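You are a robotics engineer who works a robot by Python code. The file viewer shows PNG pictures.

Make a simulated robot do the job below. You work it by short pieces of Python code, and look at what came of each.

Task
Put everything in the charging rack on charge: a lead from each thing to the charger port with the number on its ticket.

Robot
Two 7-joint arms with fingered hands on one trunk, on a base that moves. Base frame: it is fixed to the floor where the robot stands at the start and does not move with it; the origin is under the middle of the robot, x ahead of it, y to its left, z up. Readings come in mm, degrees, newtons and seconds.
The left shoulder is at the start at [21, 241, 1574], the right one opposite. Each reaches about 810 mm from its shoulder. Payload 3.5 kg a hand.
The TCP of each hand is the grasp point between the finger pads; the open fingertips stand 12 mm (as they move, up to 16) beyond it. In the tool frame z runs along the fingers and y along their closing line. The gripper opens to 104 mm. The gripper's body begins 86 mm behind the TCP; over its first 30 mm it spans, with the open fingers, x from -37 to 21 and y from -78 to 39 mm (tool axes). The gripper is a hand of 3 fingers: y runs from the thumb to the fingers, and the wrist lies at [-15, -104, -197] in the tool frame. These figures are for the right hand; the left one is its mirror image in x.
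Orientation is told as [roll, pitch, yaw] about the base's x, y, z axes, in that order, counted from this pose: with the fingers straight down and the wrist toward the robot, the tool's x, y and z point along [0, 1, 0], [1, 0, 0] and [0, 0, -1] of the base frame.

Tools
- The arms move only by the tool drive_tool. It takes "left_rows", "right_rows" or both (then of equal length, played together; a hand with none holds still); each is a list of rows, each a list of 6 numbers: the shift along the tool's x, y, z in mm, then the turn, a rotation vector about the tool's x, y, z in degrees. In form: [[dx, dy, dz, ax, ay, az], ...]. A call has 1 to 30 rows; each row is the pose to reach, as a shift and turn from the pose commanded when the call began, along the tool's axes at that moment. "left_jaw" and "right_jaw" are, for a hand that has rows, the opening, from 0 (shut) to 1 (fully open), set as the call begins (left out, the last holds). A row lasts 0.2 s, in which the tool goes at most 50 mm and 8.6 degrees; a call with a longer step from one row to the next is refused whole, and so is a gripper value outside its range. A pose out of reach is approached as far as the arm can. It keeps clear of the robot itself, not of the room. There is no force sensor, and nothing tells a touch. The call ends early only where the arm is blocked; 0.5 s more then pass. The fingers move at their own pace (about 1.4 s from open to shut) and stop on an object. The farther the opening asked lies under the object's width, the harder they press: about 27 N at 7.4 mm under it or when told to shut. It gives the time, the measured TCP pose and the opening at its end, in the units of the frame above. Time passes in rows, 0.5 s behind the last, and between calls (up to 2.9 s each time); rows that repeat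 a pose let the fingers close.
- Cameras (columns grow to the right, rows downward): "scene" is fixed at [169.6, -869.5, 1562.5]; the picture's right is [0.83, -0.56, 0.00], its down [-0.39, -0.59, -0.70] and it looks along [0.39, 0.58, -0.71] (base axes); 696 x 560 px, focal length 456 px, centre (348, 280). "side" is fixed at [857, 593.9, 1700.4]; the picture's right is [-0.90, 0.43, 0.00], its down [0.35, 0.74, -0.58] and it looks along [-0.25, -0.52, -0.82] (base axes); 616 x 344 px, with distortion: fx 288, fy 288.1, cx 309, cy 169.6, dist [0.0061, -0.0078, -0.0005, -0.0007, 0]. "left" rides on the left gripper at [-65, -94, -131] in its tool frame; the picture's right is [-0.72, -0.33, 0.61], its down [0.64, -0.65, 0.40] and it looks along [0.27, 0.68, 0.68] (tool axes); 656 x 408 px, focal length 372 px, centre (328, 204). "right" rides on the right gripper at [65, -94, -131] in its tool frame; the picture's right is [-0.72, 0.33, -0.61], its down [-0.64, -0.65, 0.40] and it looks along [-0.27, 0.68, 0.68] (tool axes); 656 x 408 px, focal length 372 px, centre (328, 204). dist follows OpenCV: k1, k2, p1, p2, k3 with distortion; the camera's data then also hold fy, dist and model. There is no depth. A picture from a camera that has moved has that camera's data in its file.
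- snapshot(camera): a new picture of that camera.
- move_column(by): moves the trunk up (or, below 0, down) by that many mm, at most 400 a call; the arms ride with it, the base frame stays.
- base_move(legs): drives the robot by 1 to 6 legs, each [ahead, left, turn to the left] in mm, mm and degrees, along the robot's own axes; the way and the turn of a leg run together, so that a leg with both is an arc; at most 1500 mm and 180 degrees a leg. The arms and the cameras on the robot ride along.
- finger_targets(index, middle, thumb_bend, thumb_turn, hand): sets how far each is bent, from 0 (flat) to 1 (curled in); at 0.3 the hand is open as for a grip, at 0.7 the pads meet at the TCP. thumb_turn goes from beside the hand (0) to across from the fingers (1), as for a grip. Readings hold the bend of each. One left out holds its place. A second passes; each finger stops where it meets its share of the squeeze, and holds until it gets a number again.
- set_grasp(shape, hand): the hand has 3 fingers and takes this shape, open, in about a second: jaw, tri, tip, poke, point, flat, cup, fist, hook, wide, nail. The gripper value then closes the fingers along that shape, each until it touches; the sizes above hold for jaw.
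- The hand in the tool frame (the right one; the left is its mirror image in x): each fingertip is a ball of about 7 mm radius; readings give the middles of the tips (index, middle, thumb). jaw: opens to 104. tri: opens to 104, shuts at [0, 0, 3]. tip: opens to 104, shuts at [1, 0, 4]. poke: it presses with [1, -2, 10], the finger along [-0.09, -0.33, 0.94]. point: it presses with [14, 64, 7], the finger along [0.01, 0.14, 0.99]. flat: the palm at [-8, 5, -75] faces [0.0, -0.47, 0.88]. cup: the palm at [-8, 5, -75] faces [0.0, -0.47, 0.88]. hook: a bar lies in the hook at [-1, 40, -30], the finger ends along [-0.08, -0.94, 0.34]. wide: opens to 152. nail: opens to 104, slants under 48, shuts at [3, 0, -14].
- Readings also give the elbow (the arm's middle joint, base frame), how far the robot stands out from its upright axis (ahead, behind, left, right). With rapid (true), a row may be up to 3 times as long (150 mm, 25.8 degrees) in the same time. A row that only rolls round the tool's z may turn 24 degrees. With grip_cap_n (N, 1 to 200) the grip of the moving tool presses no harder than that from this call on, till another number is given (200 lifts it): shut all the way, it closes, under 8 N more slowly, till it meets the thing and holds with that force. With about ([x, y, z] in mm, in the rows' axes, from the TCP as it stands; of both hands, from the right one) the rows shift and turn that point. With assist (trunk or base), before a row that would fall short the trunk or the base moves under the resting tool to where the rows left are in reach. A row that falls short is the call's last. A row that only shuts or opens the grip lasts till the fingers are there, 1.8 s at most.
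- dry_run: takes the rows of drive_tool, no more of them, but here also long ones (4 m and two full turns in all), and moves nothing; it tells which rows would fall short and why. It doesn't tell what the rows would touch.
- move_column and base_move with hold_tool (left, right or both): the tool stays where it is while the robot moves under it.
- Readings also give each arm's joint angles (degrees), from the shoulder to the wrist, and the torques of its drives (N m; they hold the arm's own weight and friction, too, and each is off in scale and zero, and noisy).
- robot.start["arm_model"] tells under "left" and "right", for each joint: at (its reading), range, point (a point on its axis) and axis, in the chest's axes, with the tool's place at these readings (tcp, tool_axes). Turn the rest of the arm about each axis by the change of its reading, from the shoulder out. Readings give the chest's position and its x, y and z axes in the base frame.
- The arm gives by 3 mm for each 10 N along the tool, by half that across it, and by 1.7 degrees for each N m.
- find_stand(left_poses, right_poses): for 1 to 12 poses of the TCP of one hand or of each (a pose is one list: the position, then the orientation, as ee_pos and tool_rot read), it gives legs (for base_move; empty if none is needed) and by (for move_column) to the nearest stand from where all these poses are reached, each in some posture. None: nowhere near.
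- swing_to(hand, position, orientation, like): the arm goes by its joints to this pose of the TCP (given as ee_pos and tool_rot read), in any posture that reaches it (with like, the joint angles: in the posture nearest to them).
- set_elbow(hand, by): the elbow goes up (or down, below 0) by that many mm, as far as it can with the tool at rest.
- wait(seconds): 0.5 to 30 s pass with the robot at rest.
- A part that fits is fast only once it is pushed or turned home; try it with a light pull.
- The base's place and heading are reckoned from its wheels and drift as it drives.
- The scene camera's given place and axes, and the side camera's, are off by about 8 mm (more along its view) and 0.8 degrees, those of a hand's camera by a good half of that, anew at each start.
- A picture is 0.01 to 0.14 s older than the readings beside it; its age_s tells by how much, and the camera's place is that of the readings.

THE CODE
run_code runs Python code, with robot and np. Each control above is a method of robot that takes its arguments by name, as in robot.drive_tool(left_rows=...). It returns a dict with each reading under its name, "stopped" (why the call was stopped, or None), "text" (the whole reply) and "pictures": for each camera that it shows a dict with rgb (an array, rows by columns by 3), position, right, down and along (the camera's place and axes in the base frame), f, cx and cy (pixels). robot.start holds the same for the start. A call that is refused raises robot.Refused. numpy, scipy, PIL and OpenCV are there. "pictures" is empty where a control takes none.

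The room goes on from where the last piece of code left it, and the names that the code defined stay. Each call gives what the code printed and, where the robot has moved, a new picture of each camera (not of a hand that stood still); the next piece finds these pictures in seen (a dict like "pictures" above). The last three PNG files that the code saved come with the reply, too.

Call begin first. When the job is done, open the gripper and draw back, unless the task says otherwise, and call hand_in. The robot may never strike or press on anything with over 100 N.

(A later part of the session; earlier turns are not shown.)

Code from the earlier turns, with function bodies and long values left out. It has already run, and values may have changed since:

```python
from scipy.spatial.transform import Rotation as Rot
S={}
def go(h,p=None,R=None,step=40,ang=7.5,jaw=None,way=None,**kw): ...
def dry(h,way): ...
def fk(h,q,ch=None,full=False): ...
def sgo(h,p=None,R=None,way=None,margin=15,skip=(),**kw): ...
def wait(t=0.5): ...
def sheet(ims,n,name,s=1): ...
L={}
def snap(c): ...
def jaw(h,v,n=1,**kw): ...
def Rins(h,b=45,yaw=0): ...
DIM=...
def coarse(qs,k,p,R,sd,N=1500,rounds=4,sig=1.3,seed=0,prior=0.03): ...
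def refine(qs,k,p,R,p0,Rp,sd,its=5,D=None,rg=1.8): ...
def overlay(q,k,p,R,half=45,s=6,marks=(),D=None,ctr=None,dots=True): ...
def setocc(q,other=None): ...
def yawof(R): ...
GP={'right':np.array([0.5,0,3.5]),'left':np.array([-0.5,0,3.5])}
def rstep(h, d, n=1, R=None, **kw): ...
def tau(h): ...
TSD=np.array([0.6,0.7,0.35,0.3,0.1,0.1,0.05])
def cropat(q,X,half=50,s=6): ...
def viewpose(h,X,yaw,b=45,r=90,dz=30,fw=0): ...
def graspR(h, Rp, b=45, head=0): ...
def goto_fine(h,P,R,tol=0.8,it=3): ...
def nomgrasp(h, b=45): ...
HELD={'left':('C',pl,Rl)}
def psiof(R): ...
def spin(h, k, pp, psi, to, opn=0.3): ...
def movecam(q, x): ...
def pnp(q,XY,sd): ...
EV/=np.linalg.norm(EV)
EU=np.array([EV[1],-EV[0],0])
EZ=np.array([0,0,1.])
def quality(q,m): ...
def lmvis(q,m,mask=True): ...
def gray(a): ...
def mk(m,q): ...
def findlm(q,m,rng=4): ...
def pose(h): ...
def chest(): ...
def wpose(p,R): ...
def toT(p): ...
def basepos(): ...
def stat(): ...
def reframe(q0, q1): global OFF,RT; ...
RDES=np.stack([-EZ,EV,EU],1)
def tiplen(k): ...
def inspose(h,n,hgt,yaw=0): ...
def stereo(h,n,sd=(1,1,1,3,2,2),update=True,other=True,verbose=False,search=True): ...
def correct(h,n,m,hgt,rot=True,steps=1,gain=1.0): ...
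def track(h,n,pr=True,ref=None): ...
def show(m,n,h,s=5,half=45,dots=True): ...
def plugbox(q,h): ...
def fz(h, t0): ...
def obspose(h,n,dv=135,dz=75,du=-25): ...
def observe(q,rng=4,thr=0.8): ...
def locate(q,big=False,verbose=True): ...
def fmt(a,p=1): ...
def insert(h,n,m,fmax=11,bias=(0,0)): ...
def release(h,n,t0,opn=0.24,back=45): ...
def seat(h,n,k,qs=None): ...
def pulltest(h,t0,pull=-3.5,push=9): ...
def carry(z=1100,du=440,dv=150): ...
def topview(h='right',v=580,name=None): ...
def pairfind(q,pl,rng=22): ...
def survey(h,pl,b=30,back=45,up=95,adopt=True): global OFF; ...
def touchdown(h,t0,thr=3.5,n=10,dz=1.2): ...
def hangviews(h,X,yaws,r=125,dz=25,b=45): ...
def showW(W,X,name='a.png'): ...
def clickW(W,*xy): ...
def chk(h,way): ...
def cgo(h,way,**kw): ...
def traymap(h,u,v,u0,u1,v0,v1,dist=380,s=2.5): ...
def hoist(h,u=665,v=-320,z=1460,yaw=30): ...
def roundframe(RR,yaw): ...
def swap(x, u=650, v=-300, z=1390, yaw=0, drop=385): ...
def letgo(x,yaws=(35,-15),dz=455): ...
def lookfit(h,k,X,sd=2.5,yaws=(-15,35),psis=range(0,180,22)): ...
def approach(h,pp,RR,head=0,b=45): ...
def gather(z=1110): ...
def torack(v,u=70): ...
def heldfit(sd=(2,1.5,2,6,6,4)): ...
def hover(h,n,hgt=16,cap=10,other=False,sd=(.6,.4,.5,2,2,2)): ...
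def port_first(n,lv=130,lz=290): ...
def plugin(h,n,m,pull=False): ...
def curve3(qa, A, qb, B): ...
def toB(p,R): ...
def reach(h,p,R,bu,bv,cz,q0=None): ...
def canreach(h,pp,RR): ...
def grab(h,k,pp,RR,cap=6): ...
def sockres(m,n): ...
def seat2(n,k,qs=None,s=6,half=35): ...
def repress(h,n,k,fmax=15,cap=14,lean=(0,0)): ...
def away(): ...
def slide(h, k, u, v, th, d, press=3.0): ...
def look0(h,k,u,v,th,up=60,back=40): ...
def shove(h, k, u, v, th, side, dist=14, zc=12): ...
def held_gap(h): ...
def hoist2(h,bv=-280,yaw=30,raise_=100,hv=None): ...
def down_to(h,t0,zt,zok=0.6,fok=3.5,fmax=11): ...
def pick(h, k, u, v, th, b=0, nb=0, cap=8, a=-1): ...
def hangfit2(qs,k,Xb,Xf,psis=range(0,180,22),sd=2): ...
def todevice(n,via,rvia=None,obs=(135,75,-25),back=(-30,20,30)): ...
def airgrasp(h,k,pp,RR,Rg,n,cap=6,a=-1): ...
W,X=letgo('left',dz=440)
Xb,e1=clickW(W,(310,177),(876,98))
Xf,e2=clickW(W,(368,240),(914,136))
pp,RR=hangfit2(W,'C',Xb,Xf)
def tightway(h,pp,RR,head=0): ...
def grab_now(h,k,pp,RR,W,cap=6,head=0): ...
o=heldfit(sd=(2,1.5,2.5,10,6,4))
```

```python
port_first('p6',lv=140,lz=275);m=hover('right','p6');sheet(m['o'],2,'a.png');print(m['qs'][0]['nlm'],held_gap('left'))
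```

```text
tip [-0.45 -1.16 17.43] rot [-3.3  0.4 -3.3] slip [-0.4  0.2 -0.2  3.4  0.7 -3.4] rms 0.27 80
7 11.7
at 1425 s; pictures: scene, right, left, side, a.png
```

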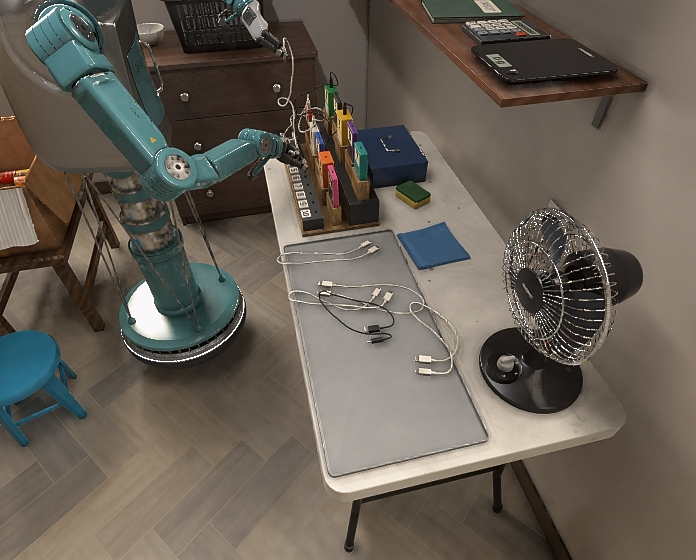

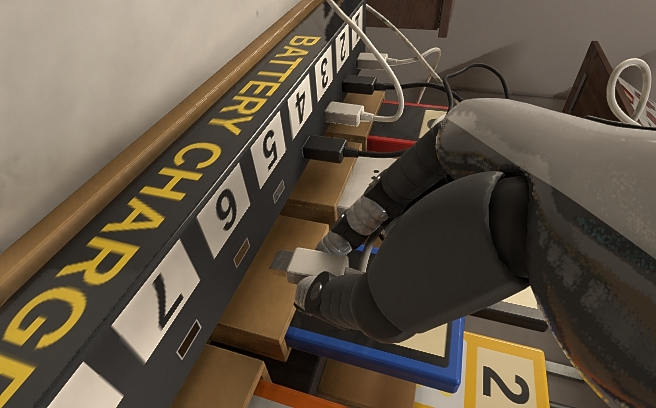

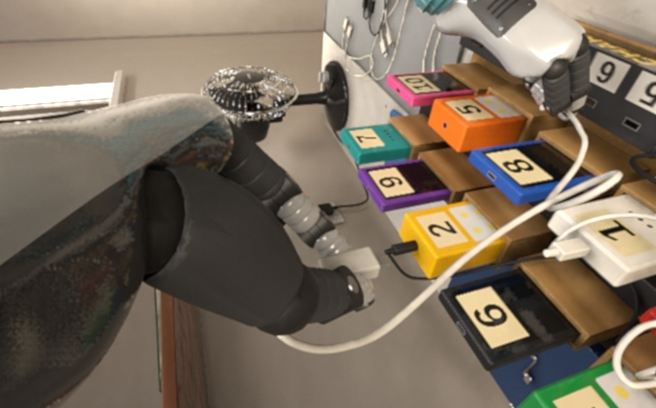

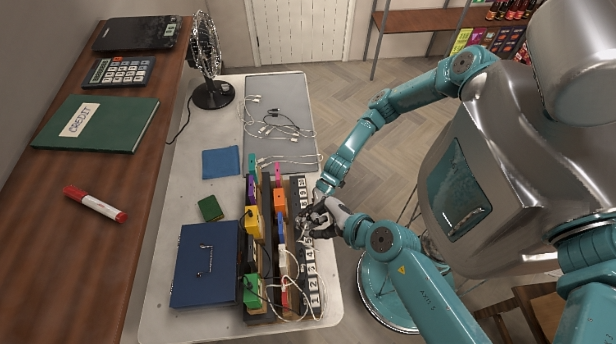

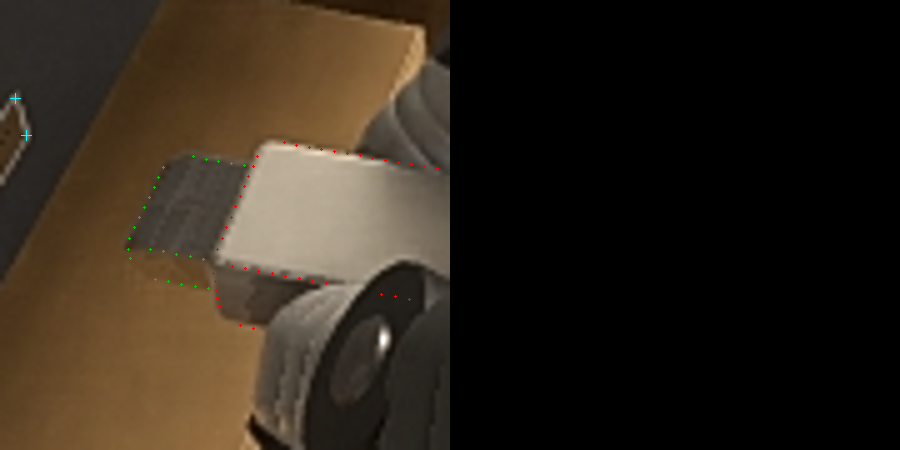

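```python
ok,t0,m,o=plugin('right','p6',m,True);print(ok);sheet(o,3,'b.png');print(held_gap('left'))
if ok: P,R=todevice('black',[[600,640,1120],[690,630,1085]],obs=(135,85,-25),back=(0,20,25))
```

```text
aim [0.3 -0.1 5.7] [1.1 1.2 2.3] [-0.4 0.4 0.8] [0.5 -0.5 2.0] [-0.6 -0.2 2.3] [0.5 -0.6 2.6] [-0.3 0.9 2.6] lm 6
[-0.4 -0.3 0.3] f-0 s[0 -0] | [-0.2 0.5 -0.7] f1 s[1 0] | [-0.0 0.4 -1.7] f2 s[2 0] | [-0.4 -0.1 -3.0] f4 s[2 0] | [-0.0 0.3 -3.6] f5 s[3 1] | [0.2 0.9 -4.8] f7 s[4 1] | [0.3 0.5 -5.1] f8 s[4 1] | [0.7 0.9 -5.8] f10 s[5 1] | [0.5 0.2 -6.6] f12 s[6 0] | [0.0 0.2 -7.5] f13 s[6 1] | [0.5 0.9 -8.6] f14 s[8 1] | [0.0 1.0 -9.2] f14 s[8 1] | [0.4 0.7 -10.4] f15 s[10 1] | [0.3 0.5 -11.5] f16 s[11 1]
pull True rise 4.4 [14 11 9 5 4 3 -0 -3 -2 3 7 10] end dz 2.1
seat p6 gap 3.19 0.24 114
True
12.5
[ 713.2  581.1 1014.8] [ 45.   -1.3 -88. ]
(65.1, 'back') (44.0, 'back')
12.8
at 1456 s; pictures: scene, right, left, side, b.png, a.png
```

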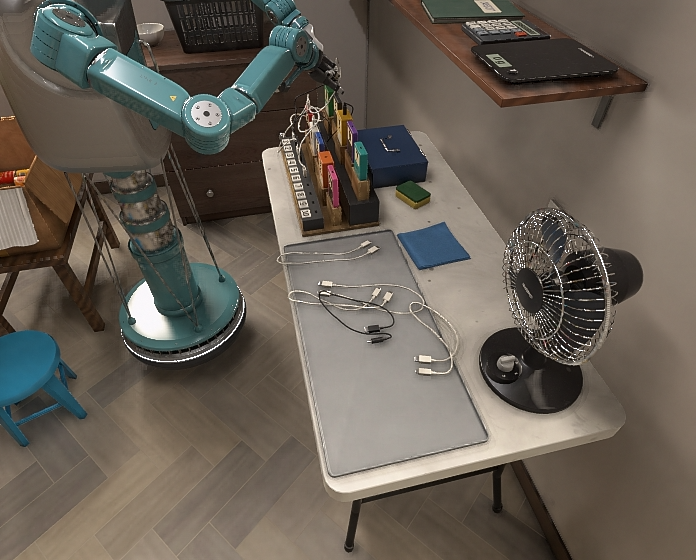

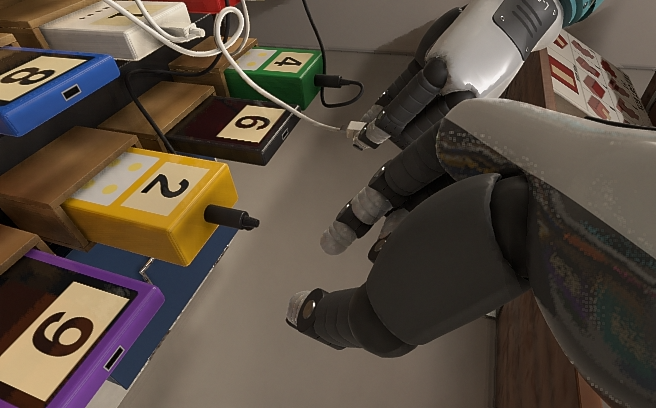

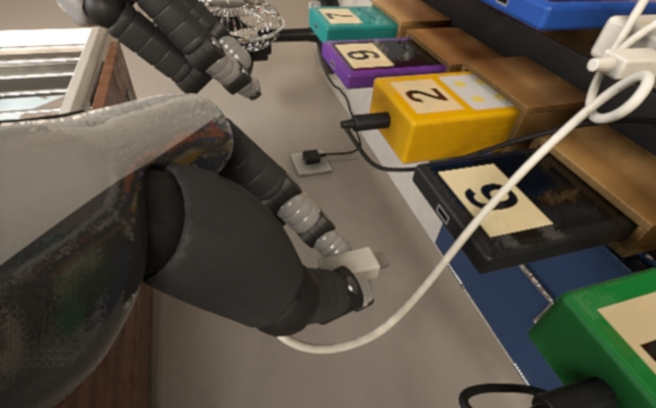

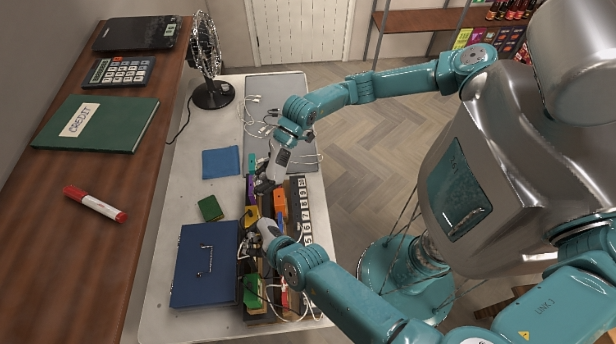

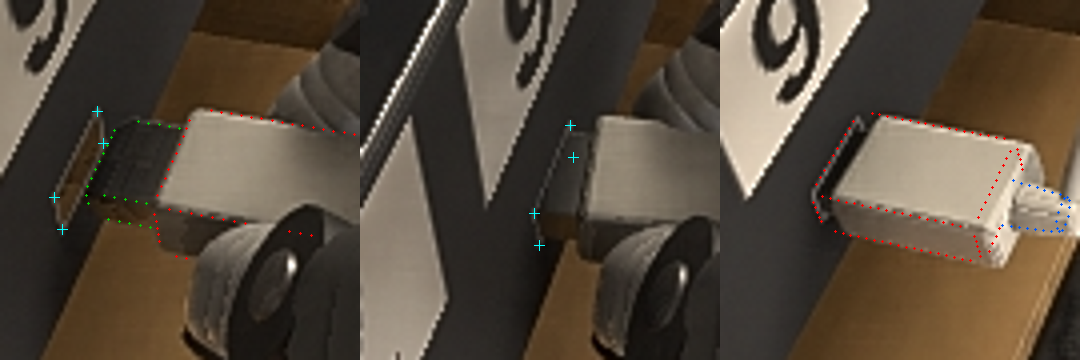

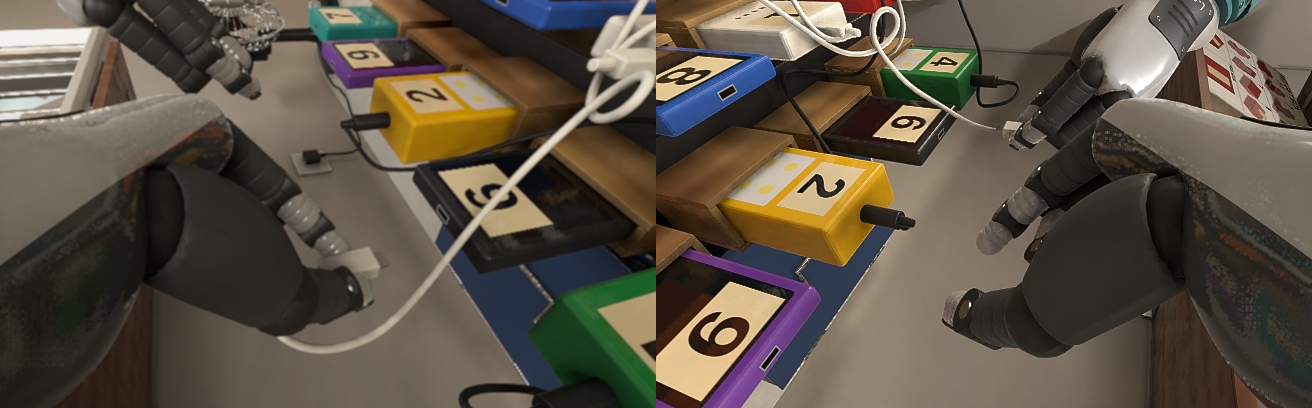

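```python
go('left',way=[(P+[0,-3,15],R),(P+[0,-3,0],R)],step=10)
m=hover('left','black',other=True,sd=(1,.8,.8,3,3,3));sheet(m['o']+[cropat(q,L['black']+[0,0,12],56,4) for q in m['qs']],2,'b.png');print([q['nlm'] for q in m['qs']]);sockres(m,'black')
```

```text
tip [-0.58 -3.09 14.89] rot [-0.6 -0.1  0.4] slip [-0.   0.3 -0.9 -0.3 -0.2 -0.9] rms 0.27 103
[5, 6]
left socket off [-0.03, 0.02, 0.0] 0.87
right socket off [-0.11, -0.09, 0.0] 0.81
at 1458 s; pictures: scene, left, side, b.png
```

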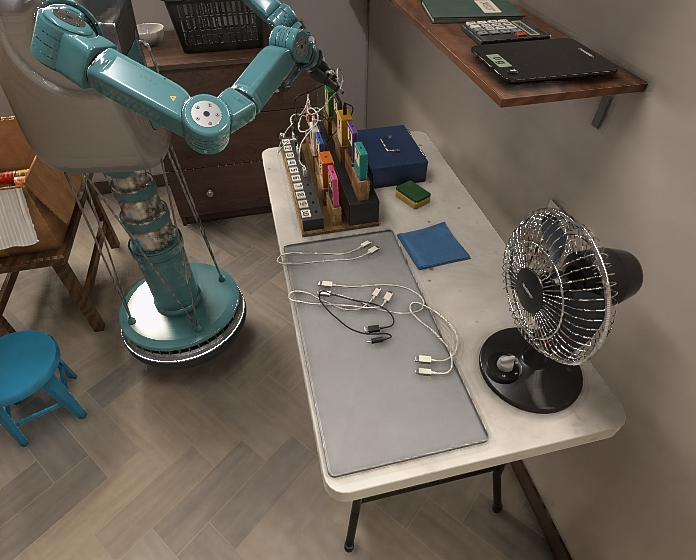

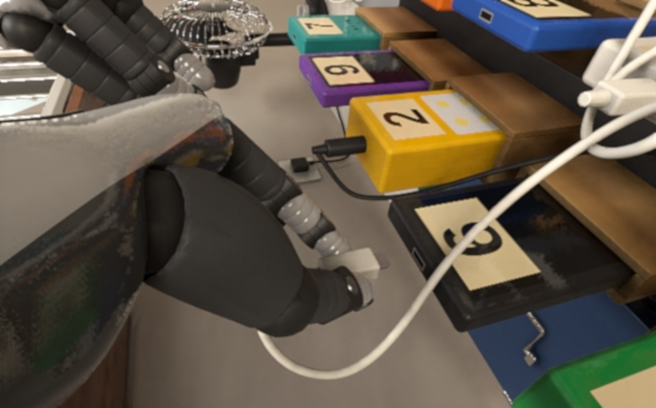

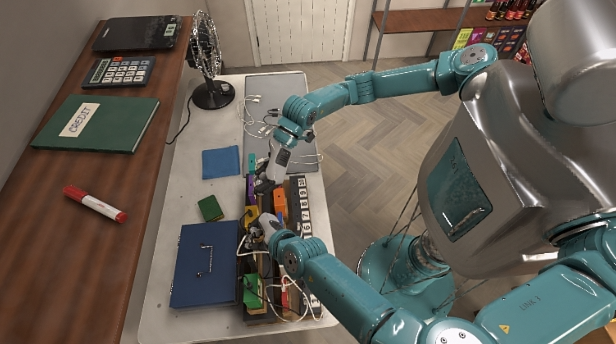

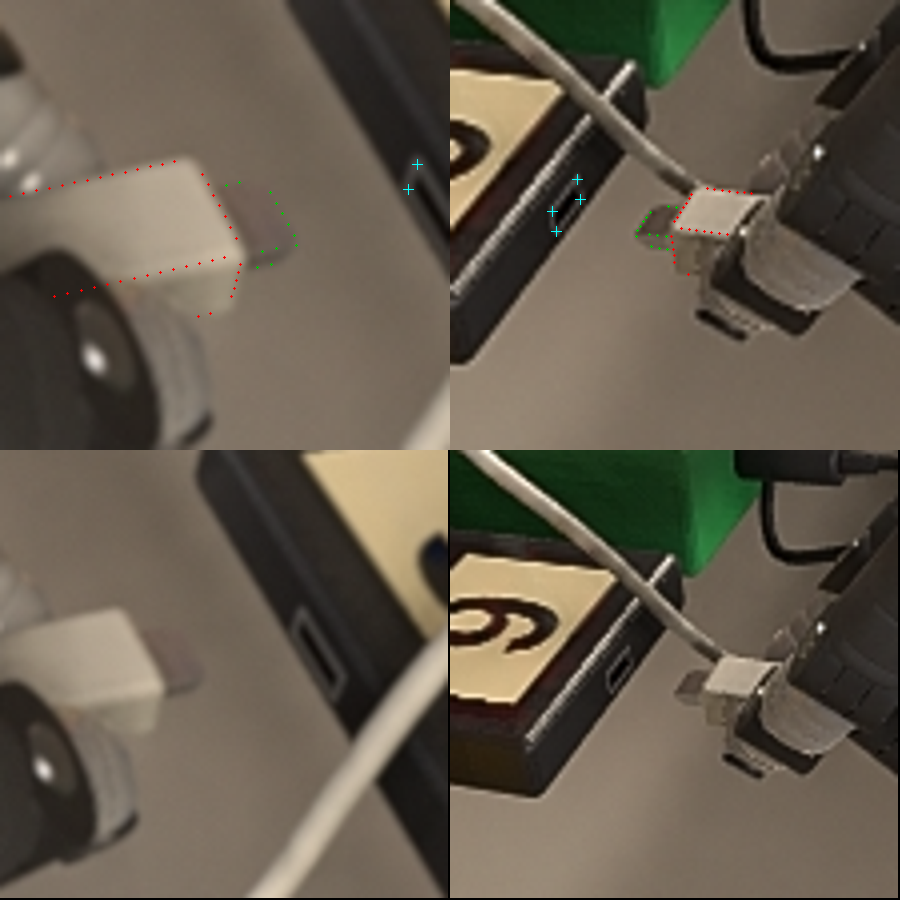

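```python
ok,t0,m,o=plugin('left','black',m);print(ok);o+=seat2('black','C',s=4,half=45);sheet(o,4,'b.png')
```

```text
aim [1.3 0.3 5.0] [-0.8 0.7 1.6] [-0.1 -0.6 2.9] [-0.0 0.3 2.9] lm 5
[0.2 0.4 0.8] f0 s[-0 0] | [0.0 -0.8 -0.7] f1 s[-1 0] | [0.0 -0.3 -1.8] f2 s[-1 0] | [-0.0 -0.4 -2.3] f4 s[-2 1] | [0.2 -0.5 -2.9] f5 s[-2 1] | [0.7 0.1 -3.5] f6 s[-2 1] | [-0.3 -0.5 -4.5] f8 s[-3 1] | [-0.1 -0.8 -5.2] f9 s[-3 2] | [0.4 0.7 -7.1] f7 s[-2 -1] | [-0.5 0.5 -7.9] f9 s[-2 -0] | [-0.1 0.1 -8.5] f9 s[-3 0] | [0.5 -0.2 -9.0] f11 s[-4 -0] | [0.3 -0.2 -9.3] f12 s[-4 1] | [0.7 -0.6 -11.1] f12 s[-7 2]
seat black gap -0.12 0.46 103
True
seat black base [-0.16, 0.38, -0.16] rot [0.5 1.1 0. ] 0.41 206 [8, 5]
at 1475 s; pictures: scene, left, side, b.png
```

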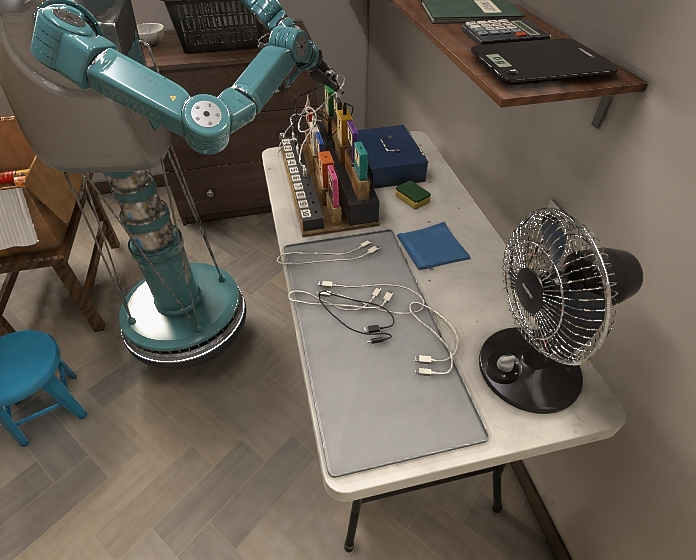

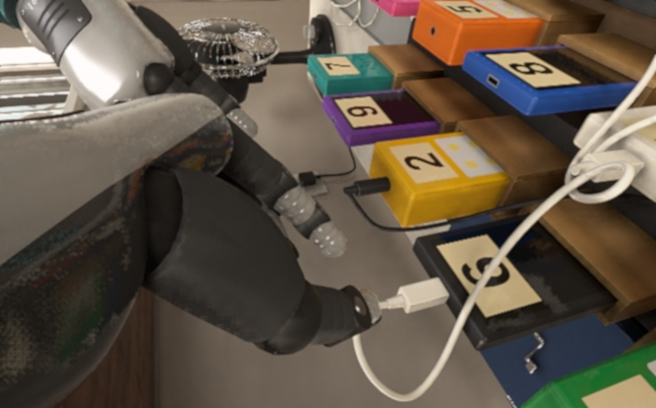

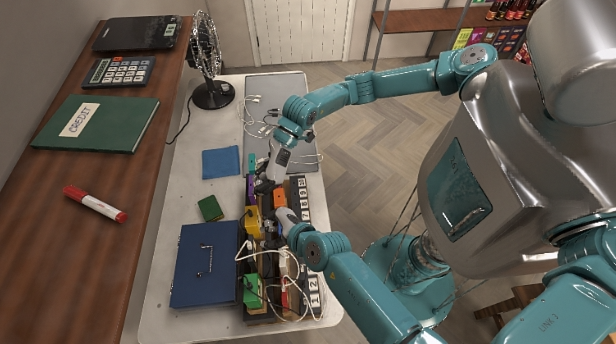

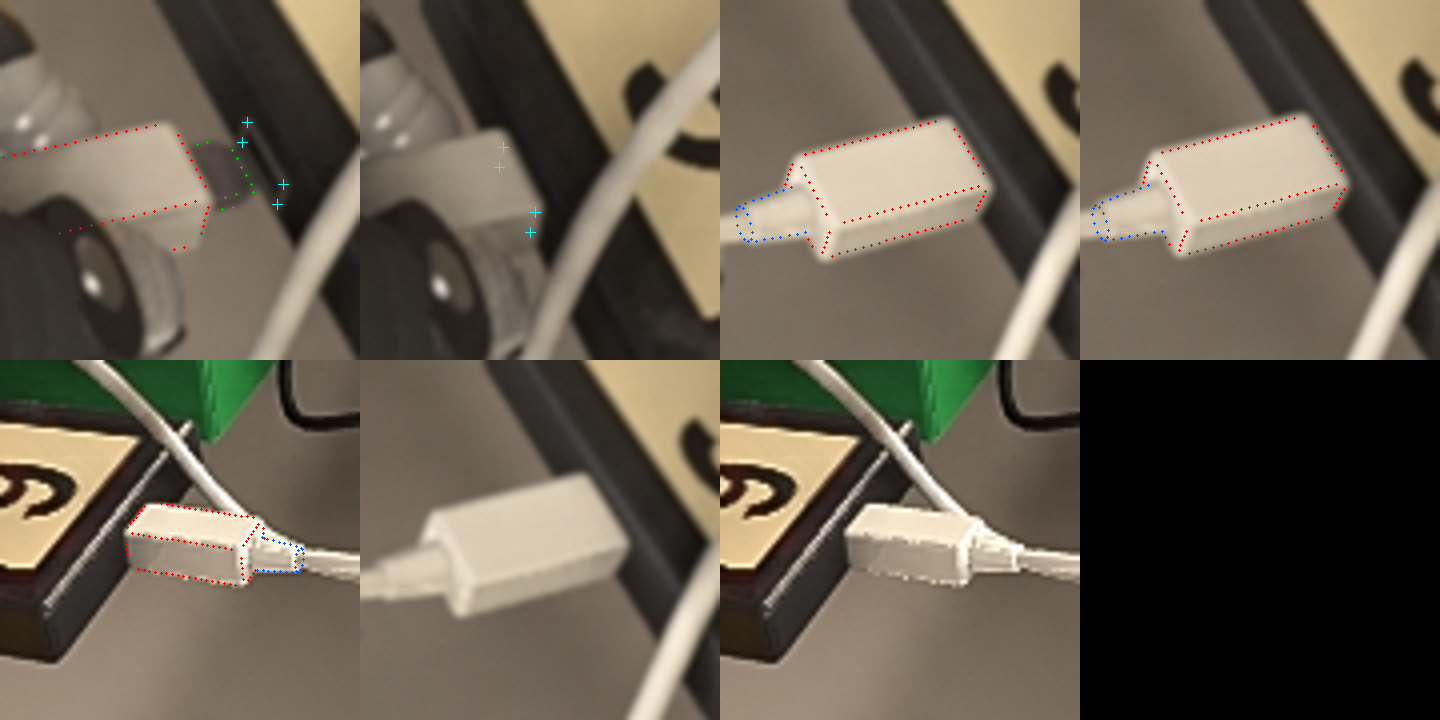

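```python
away()
def front(n,h='right'):
    R=Rins(h);s=1 if h=='right' else -1;P=L[n]+[-50,0,68]
    cgo(h,[([505,P[1]-s*40,980],R),([505,P[1]-s*10,885],R),(P,R)],step=24,margin=8);wait(.5)
front('p6');q=locate(setocc(snap('right')));sheet(seat2('p6','A',[q]),2,'a.png')
```

```text
go err right 3.1 0.4
loc right [ 0.4 -0.5  0.3] yaw 0.09 8 bad [] sd [0.22, 0.08, 0.14]
seat p6 base [0.1, -0.03, 3.19] rot [ 0.6  0.3 -2.1] 0.19 113 [8]
at 1481 s; pictures: scene, right, left, side, a.png
```

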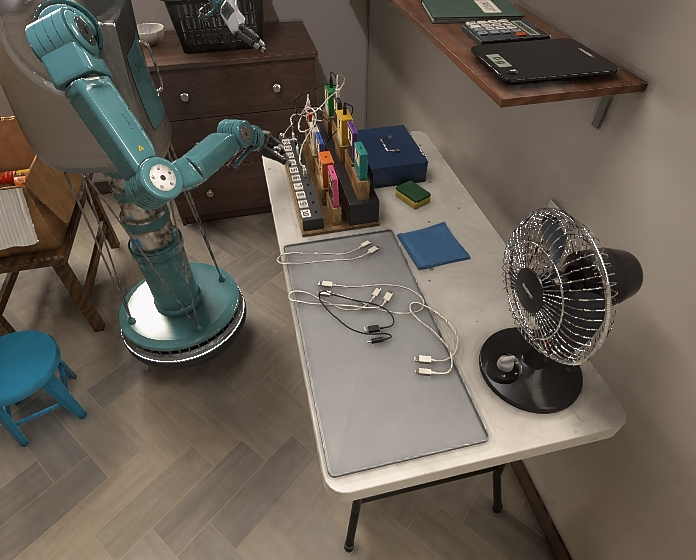

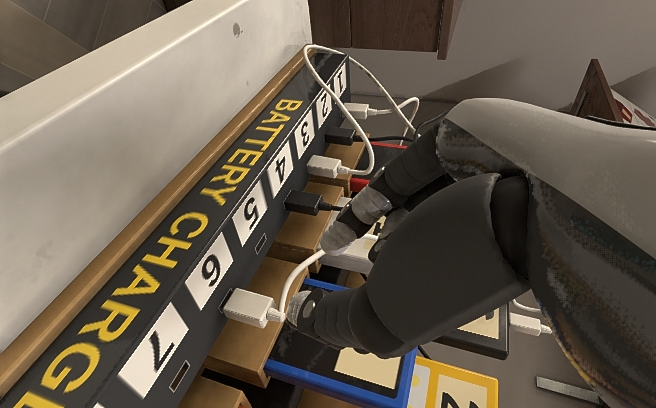

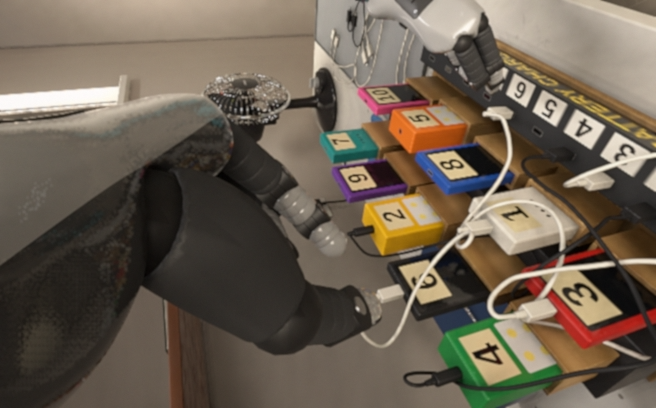

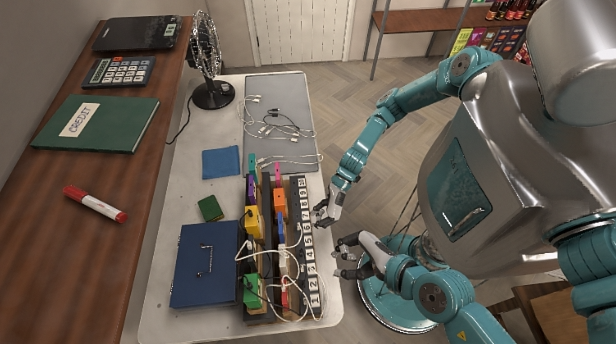

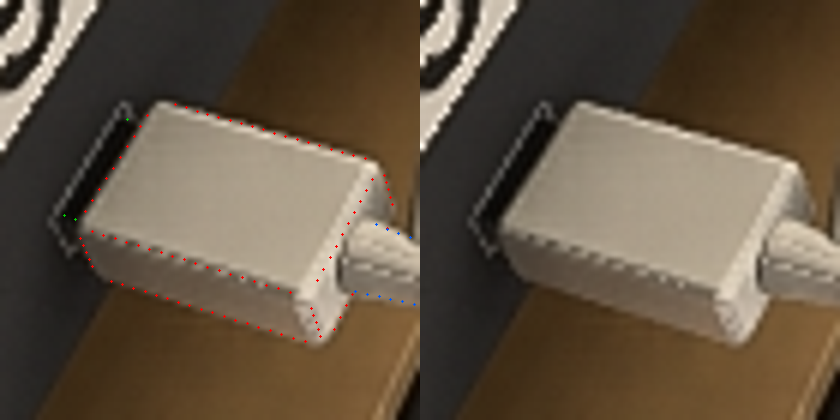

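```python
def repress(h,n,k,gap=1,fmax=15,cap=14,pull=False):
    N=nomgrasp(h);Rg=RDES@N.T;pp=L[n]+EZ*(DIM[k]['hl']+gap+2)
    q=locate(setocc(snap(h)),verbose=False);off=q['tool'][0]-pose(h)[0];Pg=pp-Rg@GP[h]-off;z=Rg[:,2]
    jaw(h,(2*DIM[k]['hw']+10)/104);go(h,Pg-22*EU+6*EZ,Rg,step=12);goto_fine(h,Pg-22*EU+6*EZ,Rg,it=1);rstep(h,Pg-pose(h)[0],3,Rg);goto_fine(h,Pg,Rg,it=1);t0=tau(h)
    o=[cropat(snap(h),pp-off,45,4)]
    jaw(h,0,n=3,grip_cap_n=5);jaw(h,0,n=3,grip_cap_n=cap);o.append(cropat(snap(h),pp-off,45,4));log=[];P0=pose(h)[0];hi=0
    for i in range(24):
        e=pose(h)[0]-P0;rstep(h,-EZ*1.5-0.4*np.r_[e[:2],0]*(np.hypot(*e[:2])>.6));f=fz(h,t0);dz=pose(h)[0][2]-P0[2];log.append('%.1f:%.0f'%(dz,f))
        if f>fmax or dz<-gap-7.5: break
    print(' '.join(log));o.append(cropat(snap(h),pp-off,45,4))
    if pull: pulltest(h,t0,-2.5,9)
    HELD[h]=(k,GP[h],N);release(h,n,t0);HELD[h]=None;rstep(h,[-10,0,22],2);wait(.5);return o
o=repress('right','p6','A',gap=3.2,fmax=23,cap=16)
q=locate(setocc(snap('right')));o+=seat2('p6','A',[q],s=4,half=45);sheet(o,5,'a.png')
```

```text
0.0:5 -0.5:8 -0.9:10 -1.3:12 -3.4:14 -2.6:16 -3.0:16 -4.2:18 -4.7:19 -5.8:20 -6.1:22 -7.7:22 -8.0:23
loc right [ 0.8 -1.1 -1.2] yaw 0.03 9 bad [] sd [0.21, 0.07, 0.15]
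seat p6 base [0.18, 0.02, 2.24] rot [ 1.7 -0.2 -2.6] 0.19 115 [9]
at 1502 s; pictures: scene, right, side, a.png
```

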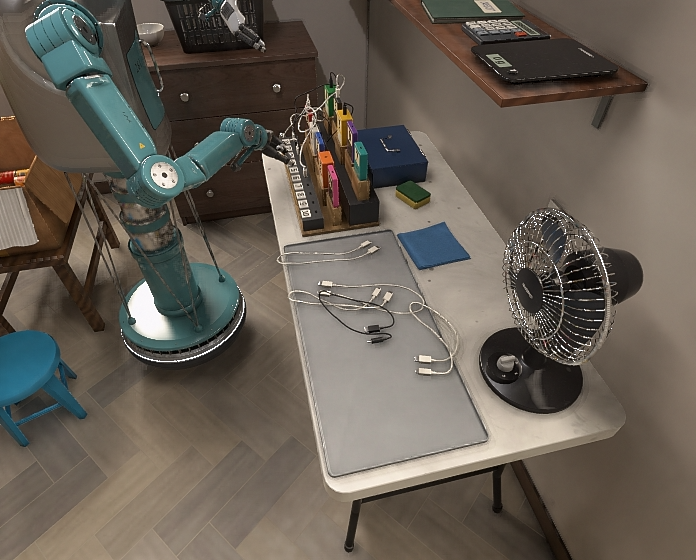

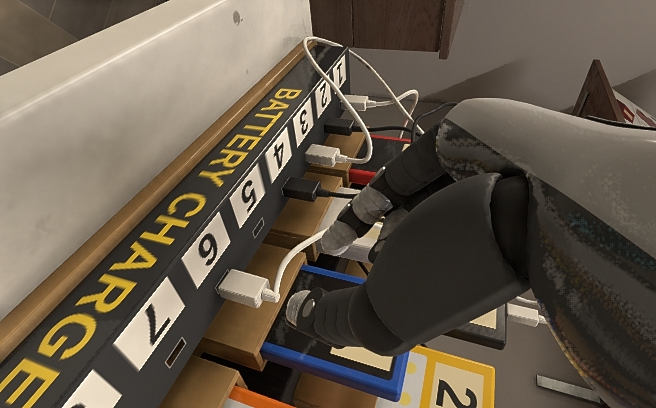

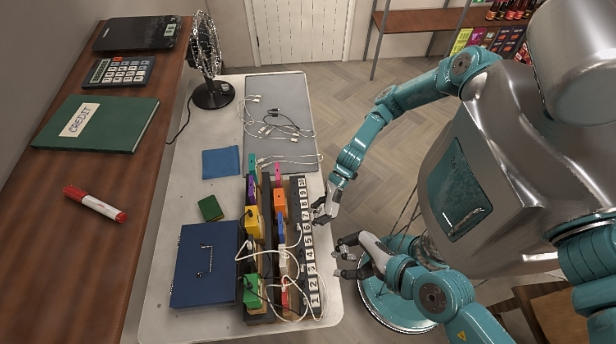

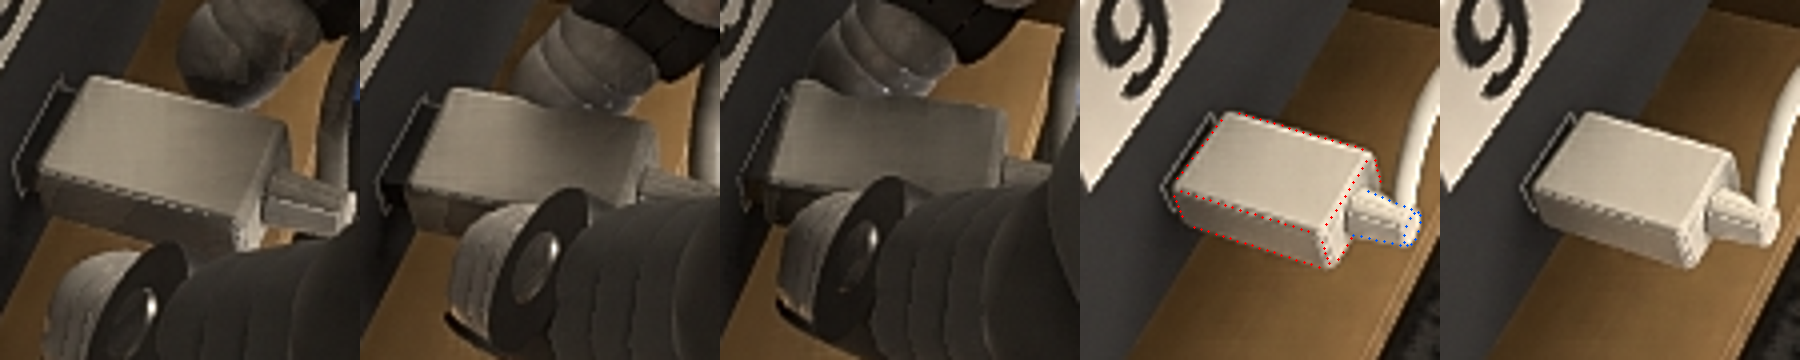

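```python
def f3(h,t0):
    p,R,pts,ax=fk(h,S[h+'_joint angles'],None,True);J=(np.cross(ax,p-pts)/1000)/TSD[:,None];d=(tau(h)-t0)/TSD
    return -np.linalg.lstsq(J,d,rcond=None)[0]
def repress(h,n,k,gap=1,fmax=15,cap=14,pull=False,fw=0.35,wig=0.0):
    N=nomgrasp(h);Rg=RDES@N.T;pp=L[n]+EZ*(DIM[k]['hl']+gap+2)
    q=locate(setocc(snap(h)),verbose=False);off=q['tool'][0]-pose(h)[0];Pg=pp-Rg@GP[h]-off;z=Rg[:,2]
    jaw(h,(2*DIM[k]['hw']+10)/104);go(h,Pg-22*EU+6*EZ,Rg,step=12);goto_fine(h,Pg-22*EU+6*EZ,Rg,it=1);rstep(h,Pg-pose(h)[0],3,Rg);goto_fine(h,Pg,Rg,it=1);t0=tau(h)
    jaw(h,0,n=3,grip_cap_n=5);jaw(h,0,n=3,grip_cap_n=cap);log=[];P0=pose(h)[0];o=[cropat(snap(h),pp-off,45,4)];sv=0
    for i in range(24):
        w=wig*(-1)**i if i>3 else 0
        rstep(h,-EZ*1.5+fw*1.5*EU+(w-sv)*EV);sv=w;f=fz(h,t0);e=pose(h)[0]-P0;log.append('%s %s'%(fmt(e),fmt(f3(h,t0),0)))
        if i in(4,8): o.append(cropat(snap(h),pp-off,45,4))
        if f>fmax or e[2]<-gap-7.5: break
    print(' | '.join(log));o.append(cropat(snap(h),pp-off,45,4))
    rstep(h,-fw*1.5*(i+1)*EU*0.7+EZ*3-sv*EV)
    if pull: pulltest(h,t0,-2.5,9)
    HELD[h]=(k,GP[h],N);release(h,n,t0);HELD[h]=None;rstep(h,[-10,0,22],2);wait(.5);return o
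o=repress('right','p6','A',gap=2.2,fmax=27,cap=18,wig=0.8)
q=locate(setocc(snap('right')));o+=seat2('p6','A',[q],s=4,half=45);sheet(o,3,'a.png')
```

```text
[0.4 -0.0 -0.5] [-1 3 3] | [1.4 -1.0 -2.2] [0 4 4] | [2.6 0.1 -2.7] [-1 2 7] | [3.0 0.3 -3.2] [-0 3 8] | [3.0 0.6 -3.1] [-0 3 9] | [3.2 0.4 -3.4] [0 6 9] | [3.3 1.1 -4.7] [-1 3 12] | [3.3 0.2 -4.3] [1 5 11] | [4.4 0.3 -7.4] [0 4 10] | [3.5 0.4 -7.8] [-3 2 14] | [3.5 -0.2 -8.7] [-4 0 15] | [5.2 -0.6 -10.7] [-1 6 13]
loc right [ 0.9 -0.9  0.6] yaw -0.00 9 bad [] sd [0.2, 0.06, 0.13]
seat p6 base [-0.4, 0.26, 2.31] rot [-5.   0.4 -2.1] 0.21 115 [9]
at 1520 s; pictures: scene, right, side, a.png
```

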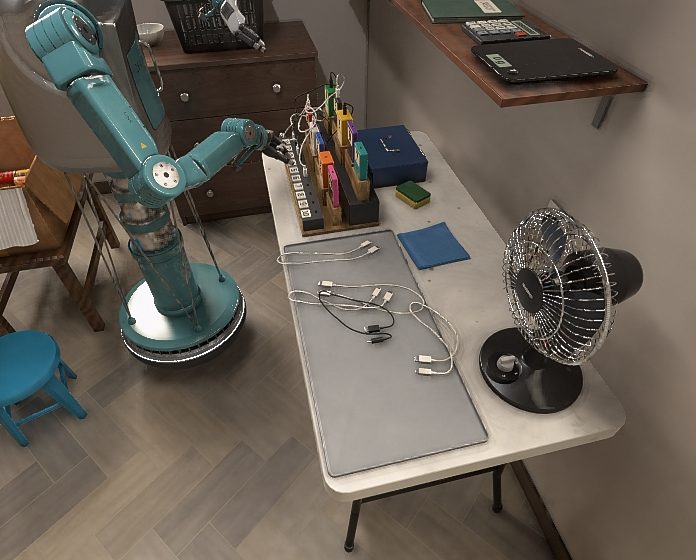

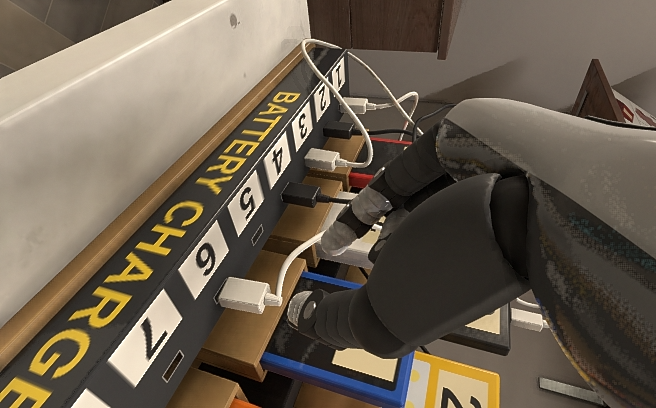

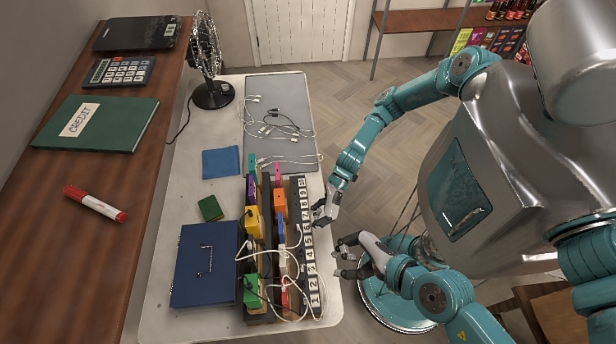

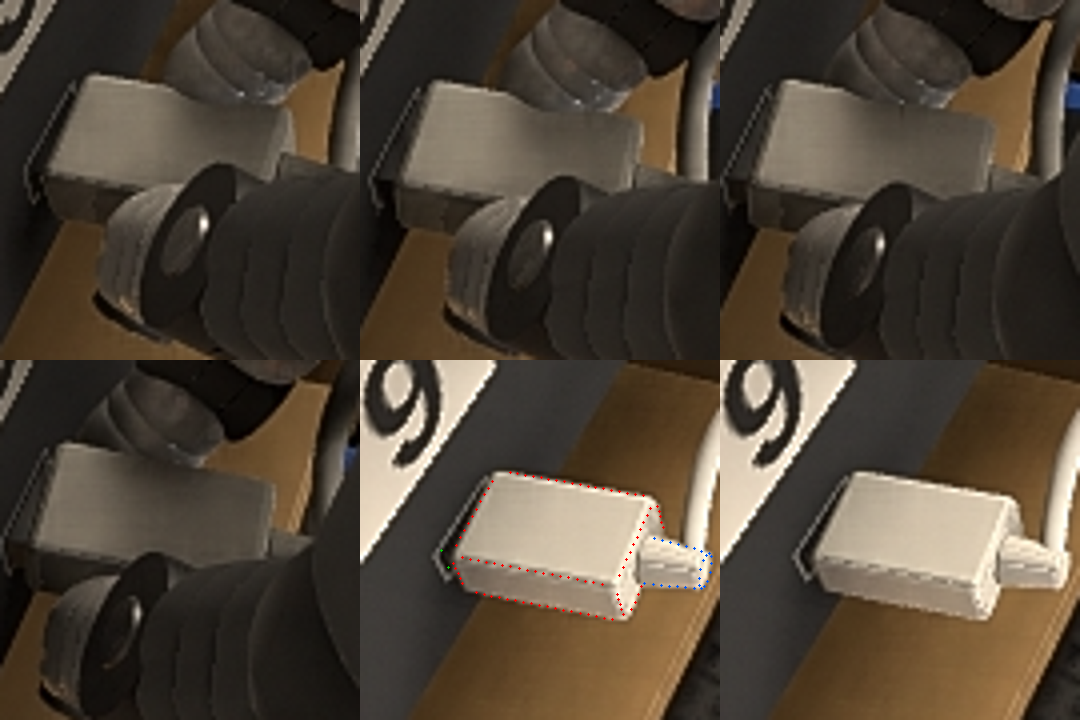

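```python
def gapnow(h,n,k,g0):
    q=locate(setocc(snap(h)),verbose=False);q['zmin']=L[n][2]-0.1;p0=L[n]+EZ*(DIM[k]['hl']+g0);sd=[1.5,.3,.3,1.5*(k!='R'),3,3]
    p,R,s_=coarse([q],k,p0,RDES,sd,N=900,rounds=3);p,R,inf=refine([q],k,p,R,p0,RDES,sd);b=p+R[:,0]*DIM[k]['hl']-L[n]
    return b[2],np.degrees(Rot.from_matrix(R@RDES.T).as_rotvec()),overlay(q,k,p,R,45,4,dots=False)
def shoulder(h,n,k,gap,fmax=30,fw=0.2,cap=9):
    N=nomgrasp(h);Rg=RDES@N.T;pp=L[n]+EZ*(2*DIM[k]['hl']+gap+9)
    q=locate(setocc(snap(h)),verbose=False);off=q['tool'][0]-pose(h)[0];Pg=pp-Rg@GP[h]-off
    jaw(h,0.17);go(h,Pg-22*EU+2*EZ,Rg,step=12);goto_fine(h,Pg-22*EU+2*EZ,Rg,it=1);rstep(h,Pg-pose(h)[0],3,Rg);goto_fine(h,Pg,Rg,it=1);t0=tau(h)
    jaw(h,0,n=3,grip_cap_n=4);jaw(h,0,n=3,grip_cap_n=cap);P0=pose(h)[0];g,r,im=gapnow(h,n,k,gap);o=[im];print('grip',held_gap(h),'gap %.1f'%g,fmt(r,0))
    for i in range(22):
        rstep(h,-EZ*1.5+fw*1.5*EU);F=f3(h,t0);f=fz(h,t0);e=pose(h)[0]-P0;g,r,im=gapnow(h,n,k,max(g,0));print(fmt(e),fmt(F,0),'fz %.0f gap %.1f'%(f,g),fmt(r,0),held_gap(h))
        if i%4==3: o.append(im)
        if F[2]>fmax or e[2]<-gap-12 or (g<0.7 and F[2]>12): break
    o.append(im);rstep(h,-fw*1.5*(i+1)*EU*0.7+EZ*3)
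    HELD[h]=(k,GP[h],N);release(h,n,t0);HELD[h]=None;wait(.5);return o
o=shoulder('right','p6','A',2.3)
q=locate(setocc(snap('right')));o+=seat2('p6','A',[q],s=4,half=45);sheet(o,4,'a.png')
```

```text
grip -2.4 gap 2.8 [-2 9 -4]
[0.8 1.0 -1.2] [-2 -0 1] fz 0 gap 2.7 [-2 10 -4] -4.5
[1.2 1.0 -1.6] [-0 2 0] fz 1 gap 2.7 [-2 10 -4] -3.9
[1.3 1.5 -1.4] [-1 1 2] fz 2 gap 2.6 [-3 10 -4] -5.2
[1.8 1.6 -1.9] [-2 1 4] fz 3 gap 2.9 [-4 12 -4] -5.5
[1.9 0.4 -2.1] [-1 2 4] fz 5 gap 2.8 [-3 13 -4] -5.5
[1.2 2.1 -2.7] [-2 1 7] fz 7 gap 2.8 [-4 15 -4] -6.0
[1.7 2.6 -3.4] [-0 3 7] fz 8 gap 3.4 [-3 10 -3] -5.7
[1.7 1.1 -5.2] [1 5 6] fz 9 gap 1.0 [-1 -8 -1] -4.6
[2.4 0.9 -7.0] [-2 2 9] fz 9 gap 0.9 [0 -9 -0] -4.3
[1.7 0.8 -10.1] [-7 -4 9] fz 3 gap 1.1 [-1 -8 -0] -9.6
[1.6 -0.4 -10.3] [-6 -5 11] fz 6 gap 0.7 [-1 11 -4] -12.4
[2.6 -1.1 -12.3] [-5 -5 13] fz 7 gap 0.5 [-1 9 -4] -16.0
loc right [ 1.5 -1.  -0.2] yaw 0.01 9 bad [] sd [0.19, 0.07, 0.12]
seat p6 base [1.25, 0.22, 0.24] rot [-4.9 -1.7 -0. ] 0.48 68 [9]
at 1542 s; pictures: scene, right, side, a.png
```

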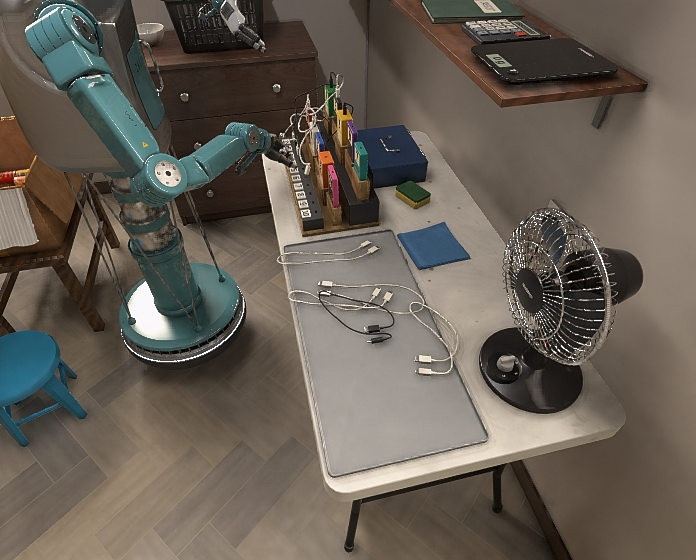

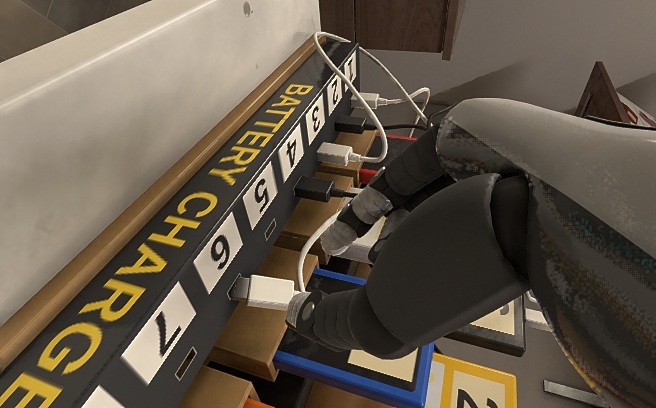

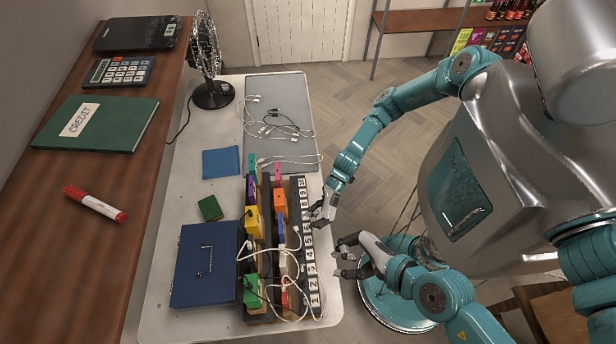

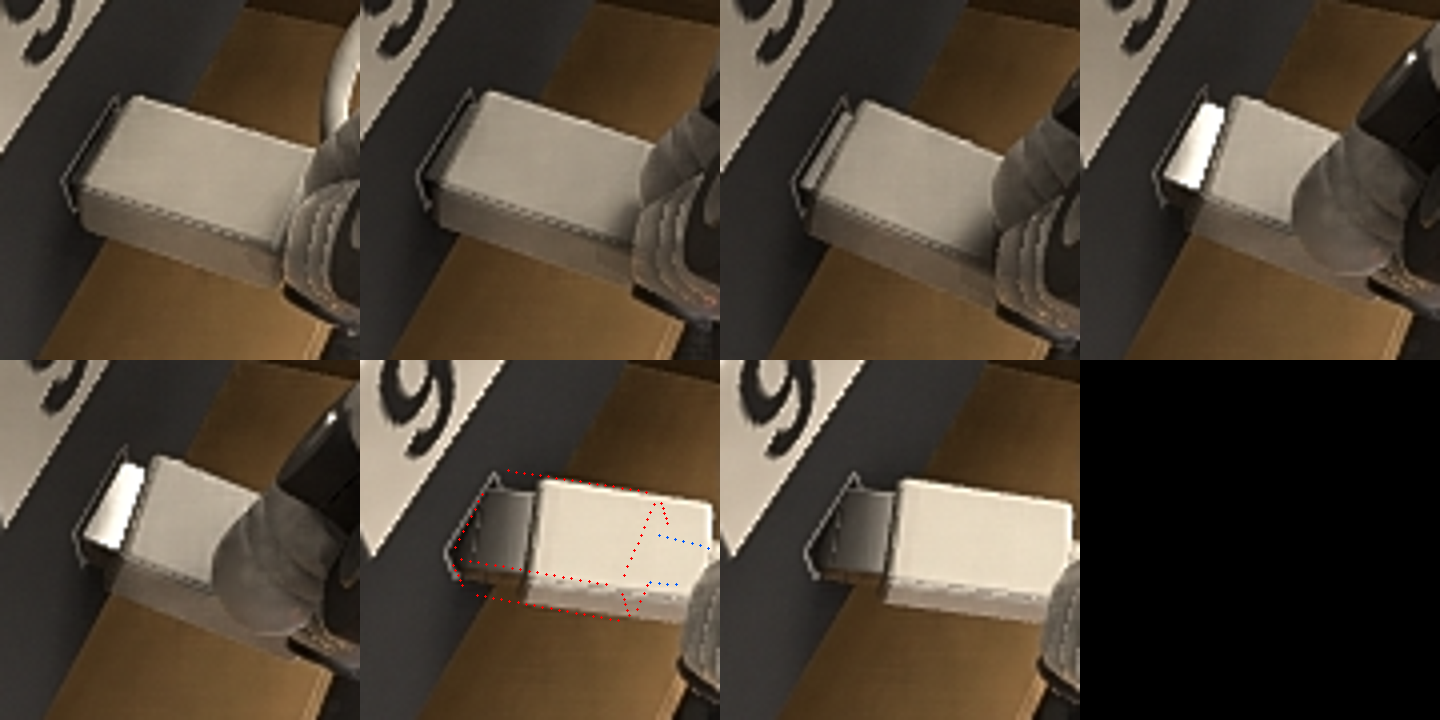

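```python
X=L['p6']+[0,0,22];W=[]
for yaw,r,dz,fw in[(0,45,35,45),(35,60,45,45)]:
    sgo('right',way=[viewpose('right',X,yaw,45,r,dz,fw)],step=15,margin=8);wait(.5);W.append(locate(setocc(snap('right'))))
showW(W,X)
```

```text
loc right [ 1.6 -1.2 -1.1] yaw -0.04 9 bad [] sd [0.2, 0.07, 0.12]
loc right [ 1.  -0.   0.1] yaw 0.10 11 bad [] sd [0.11, 0.12, 0.13]
at 1546 s; pictures: scene, right, side, a.png
```

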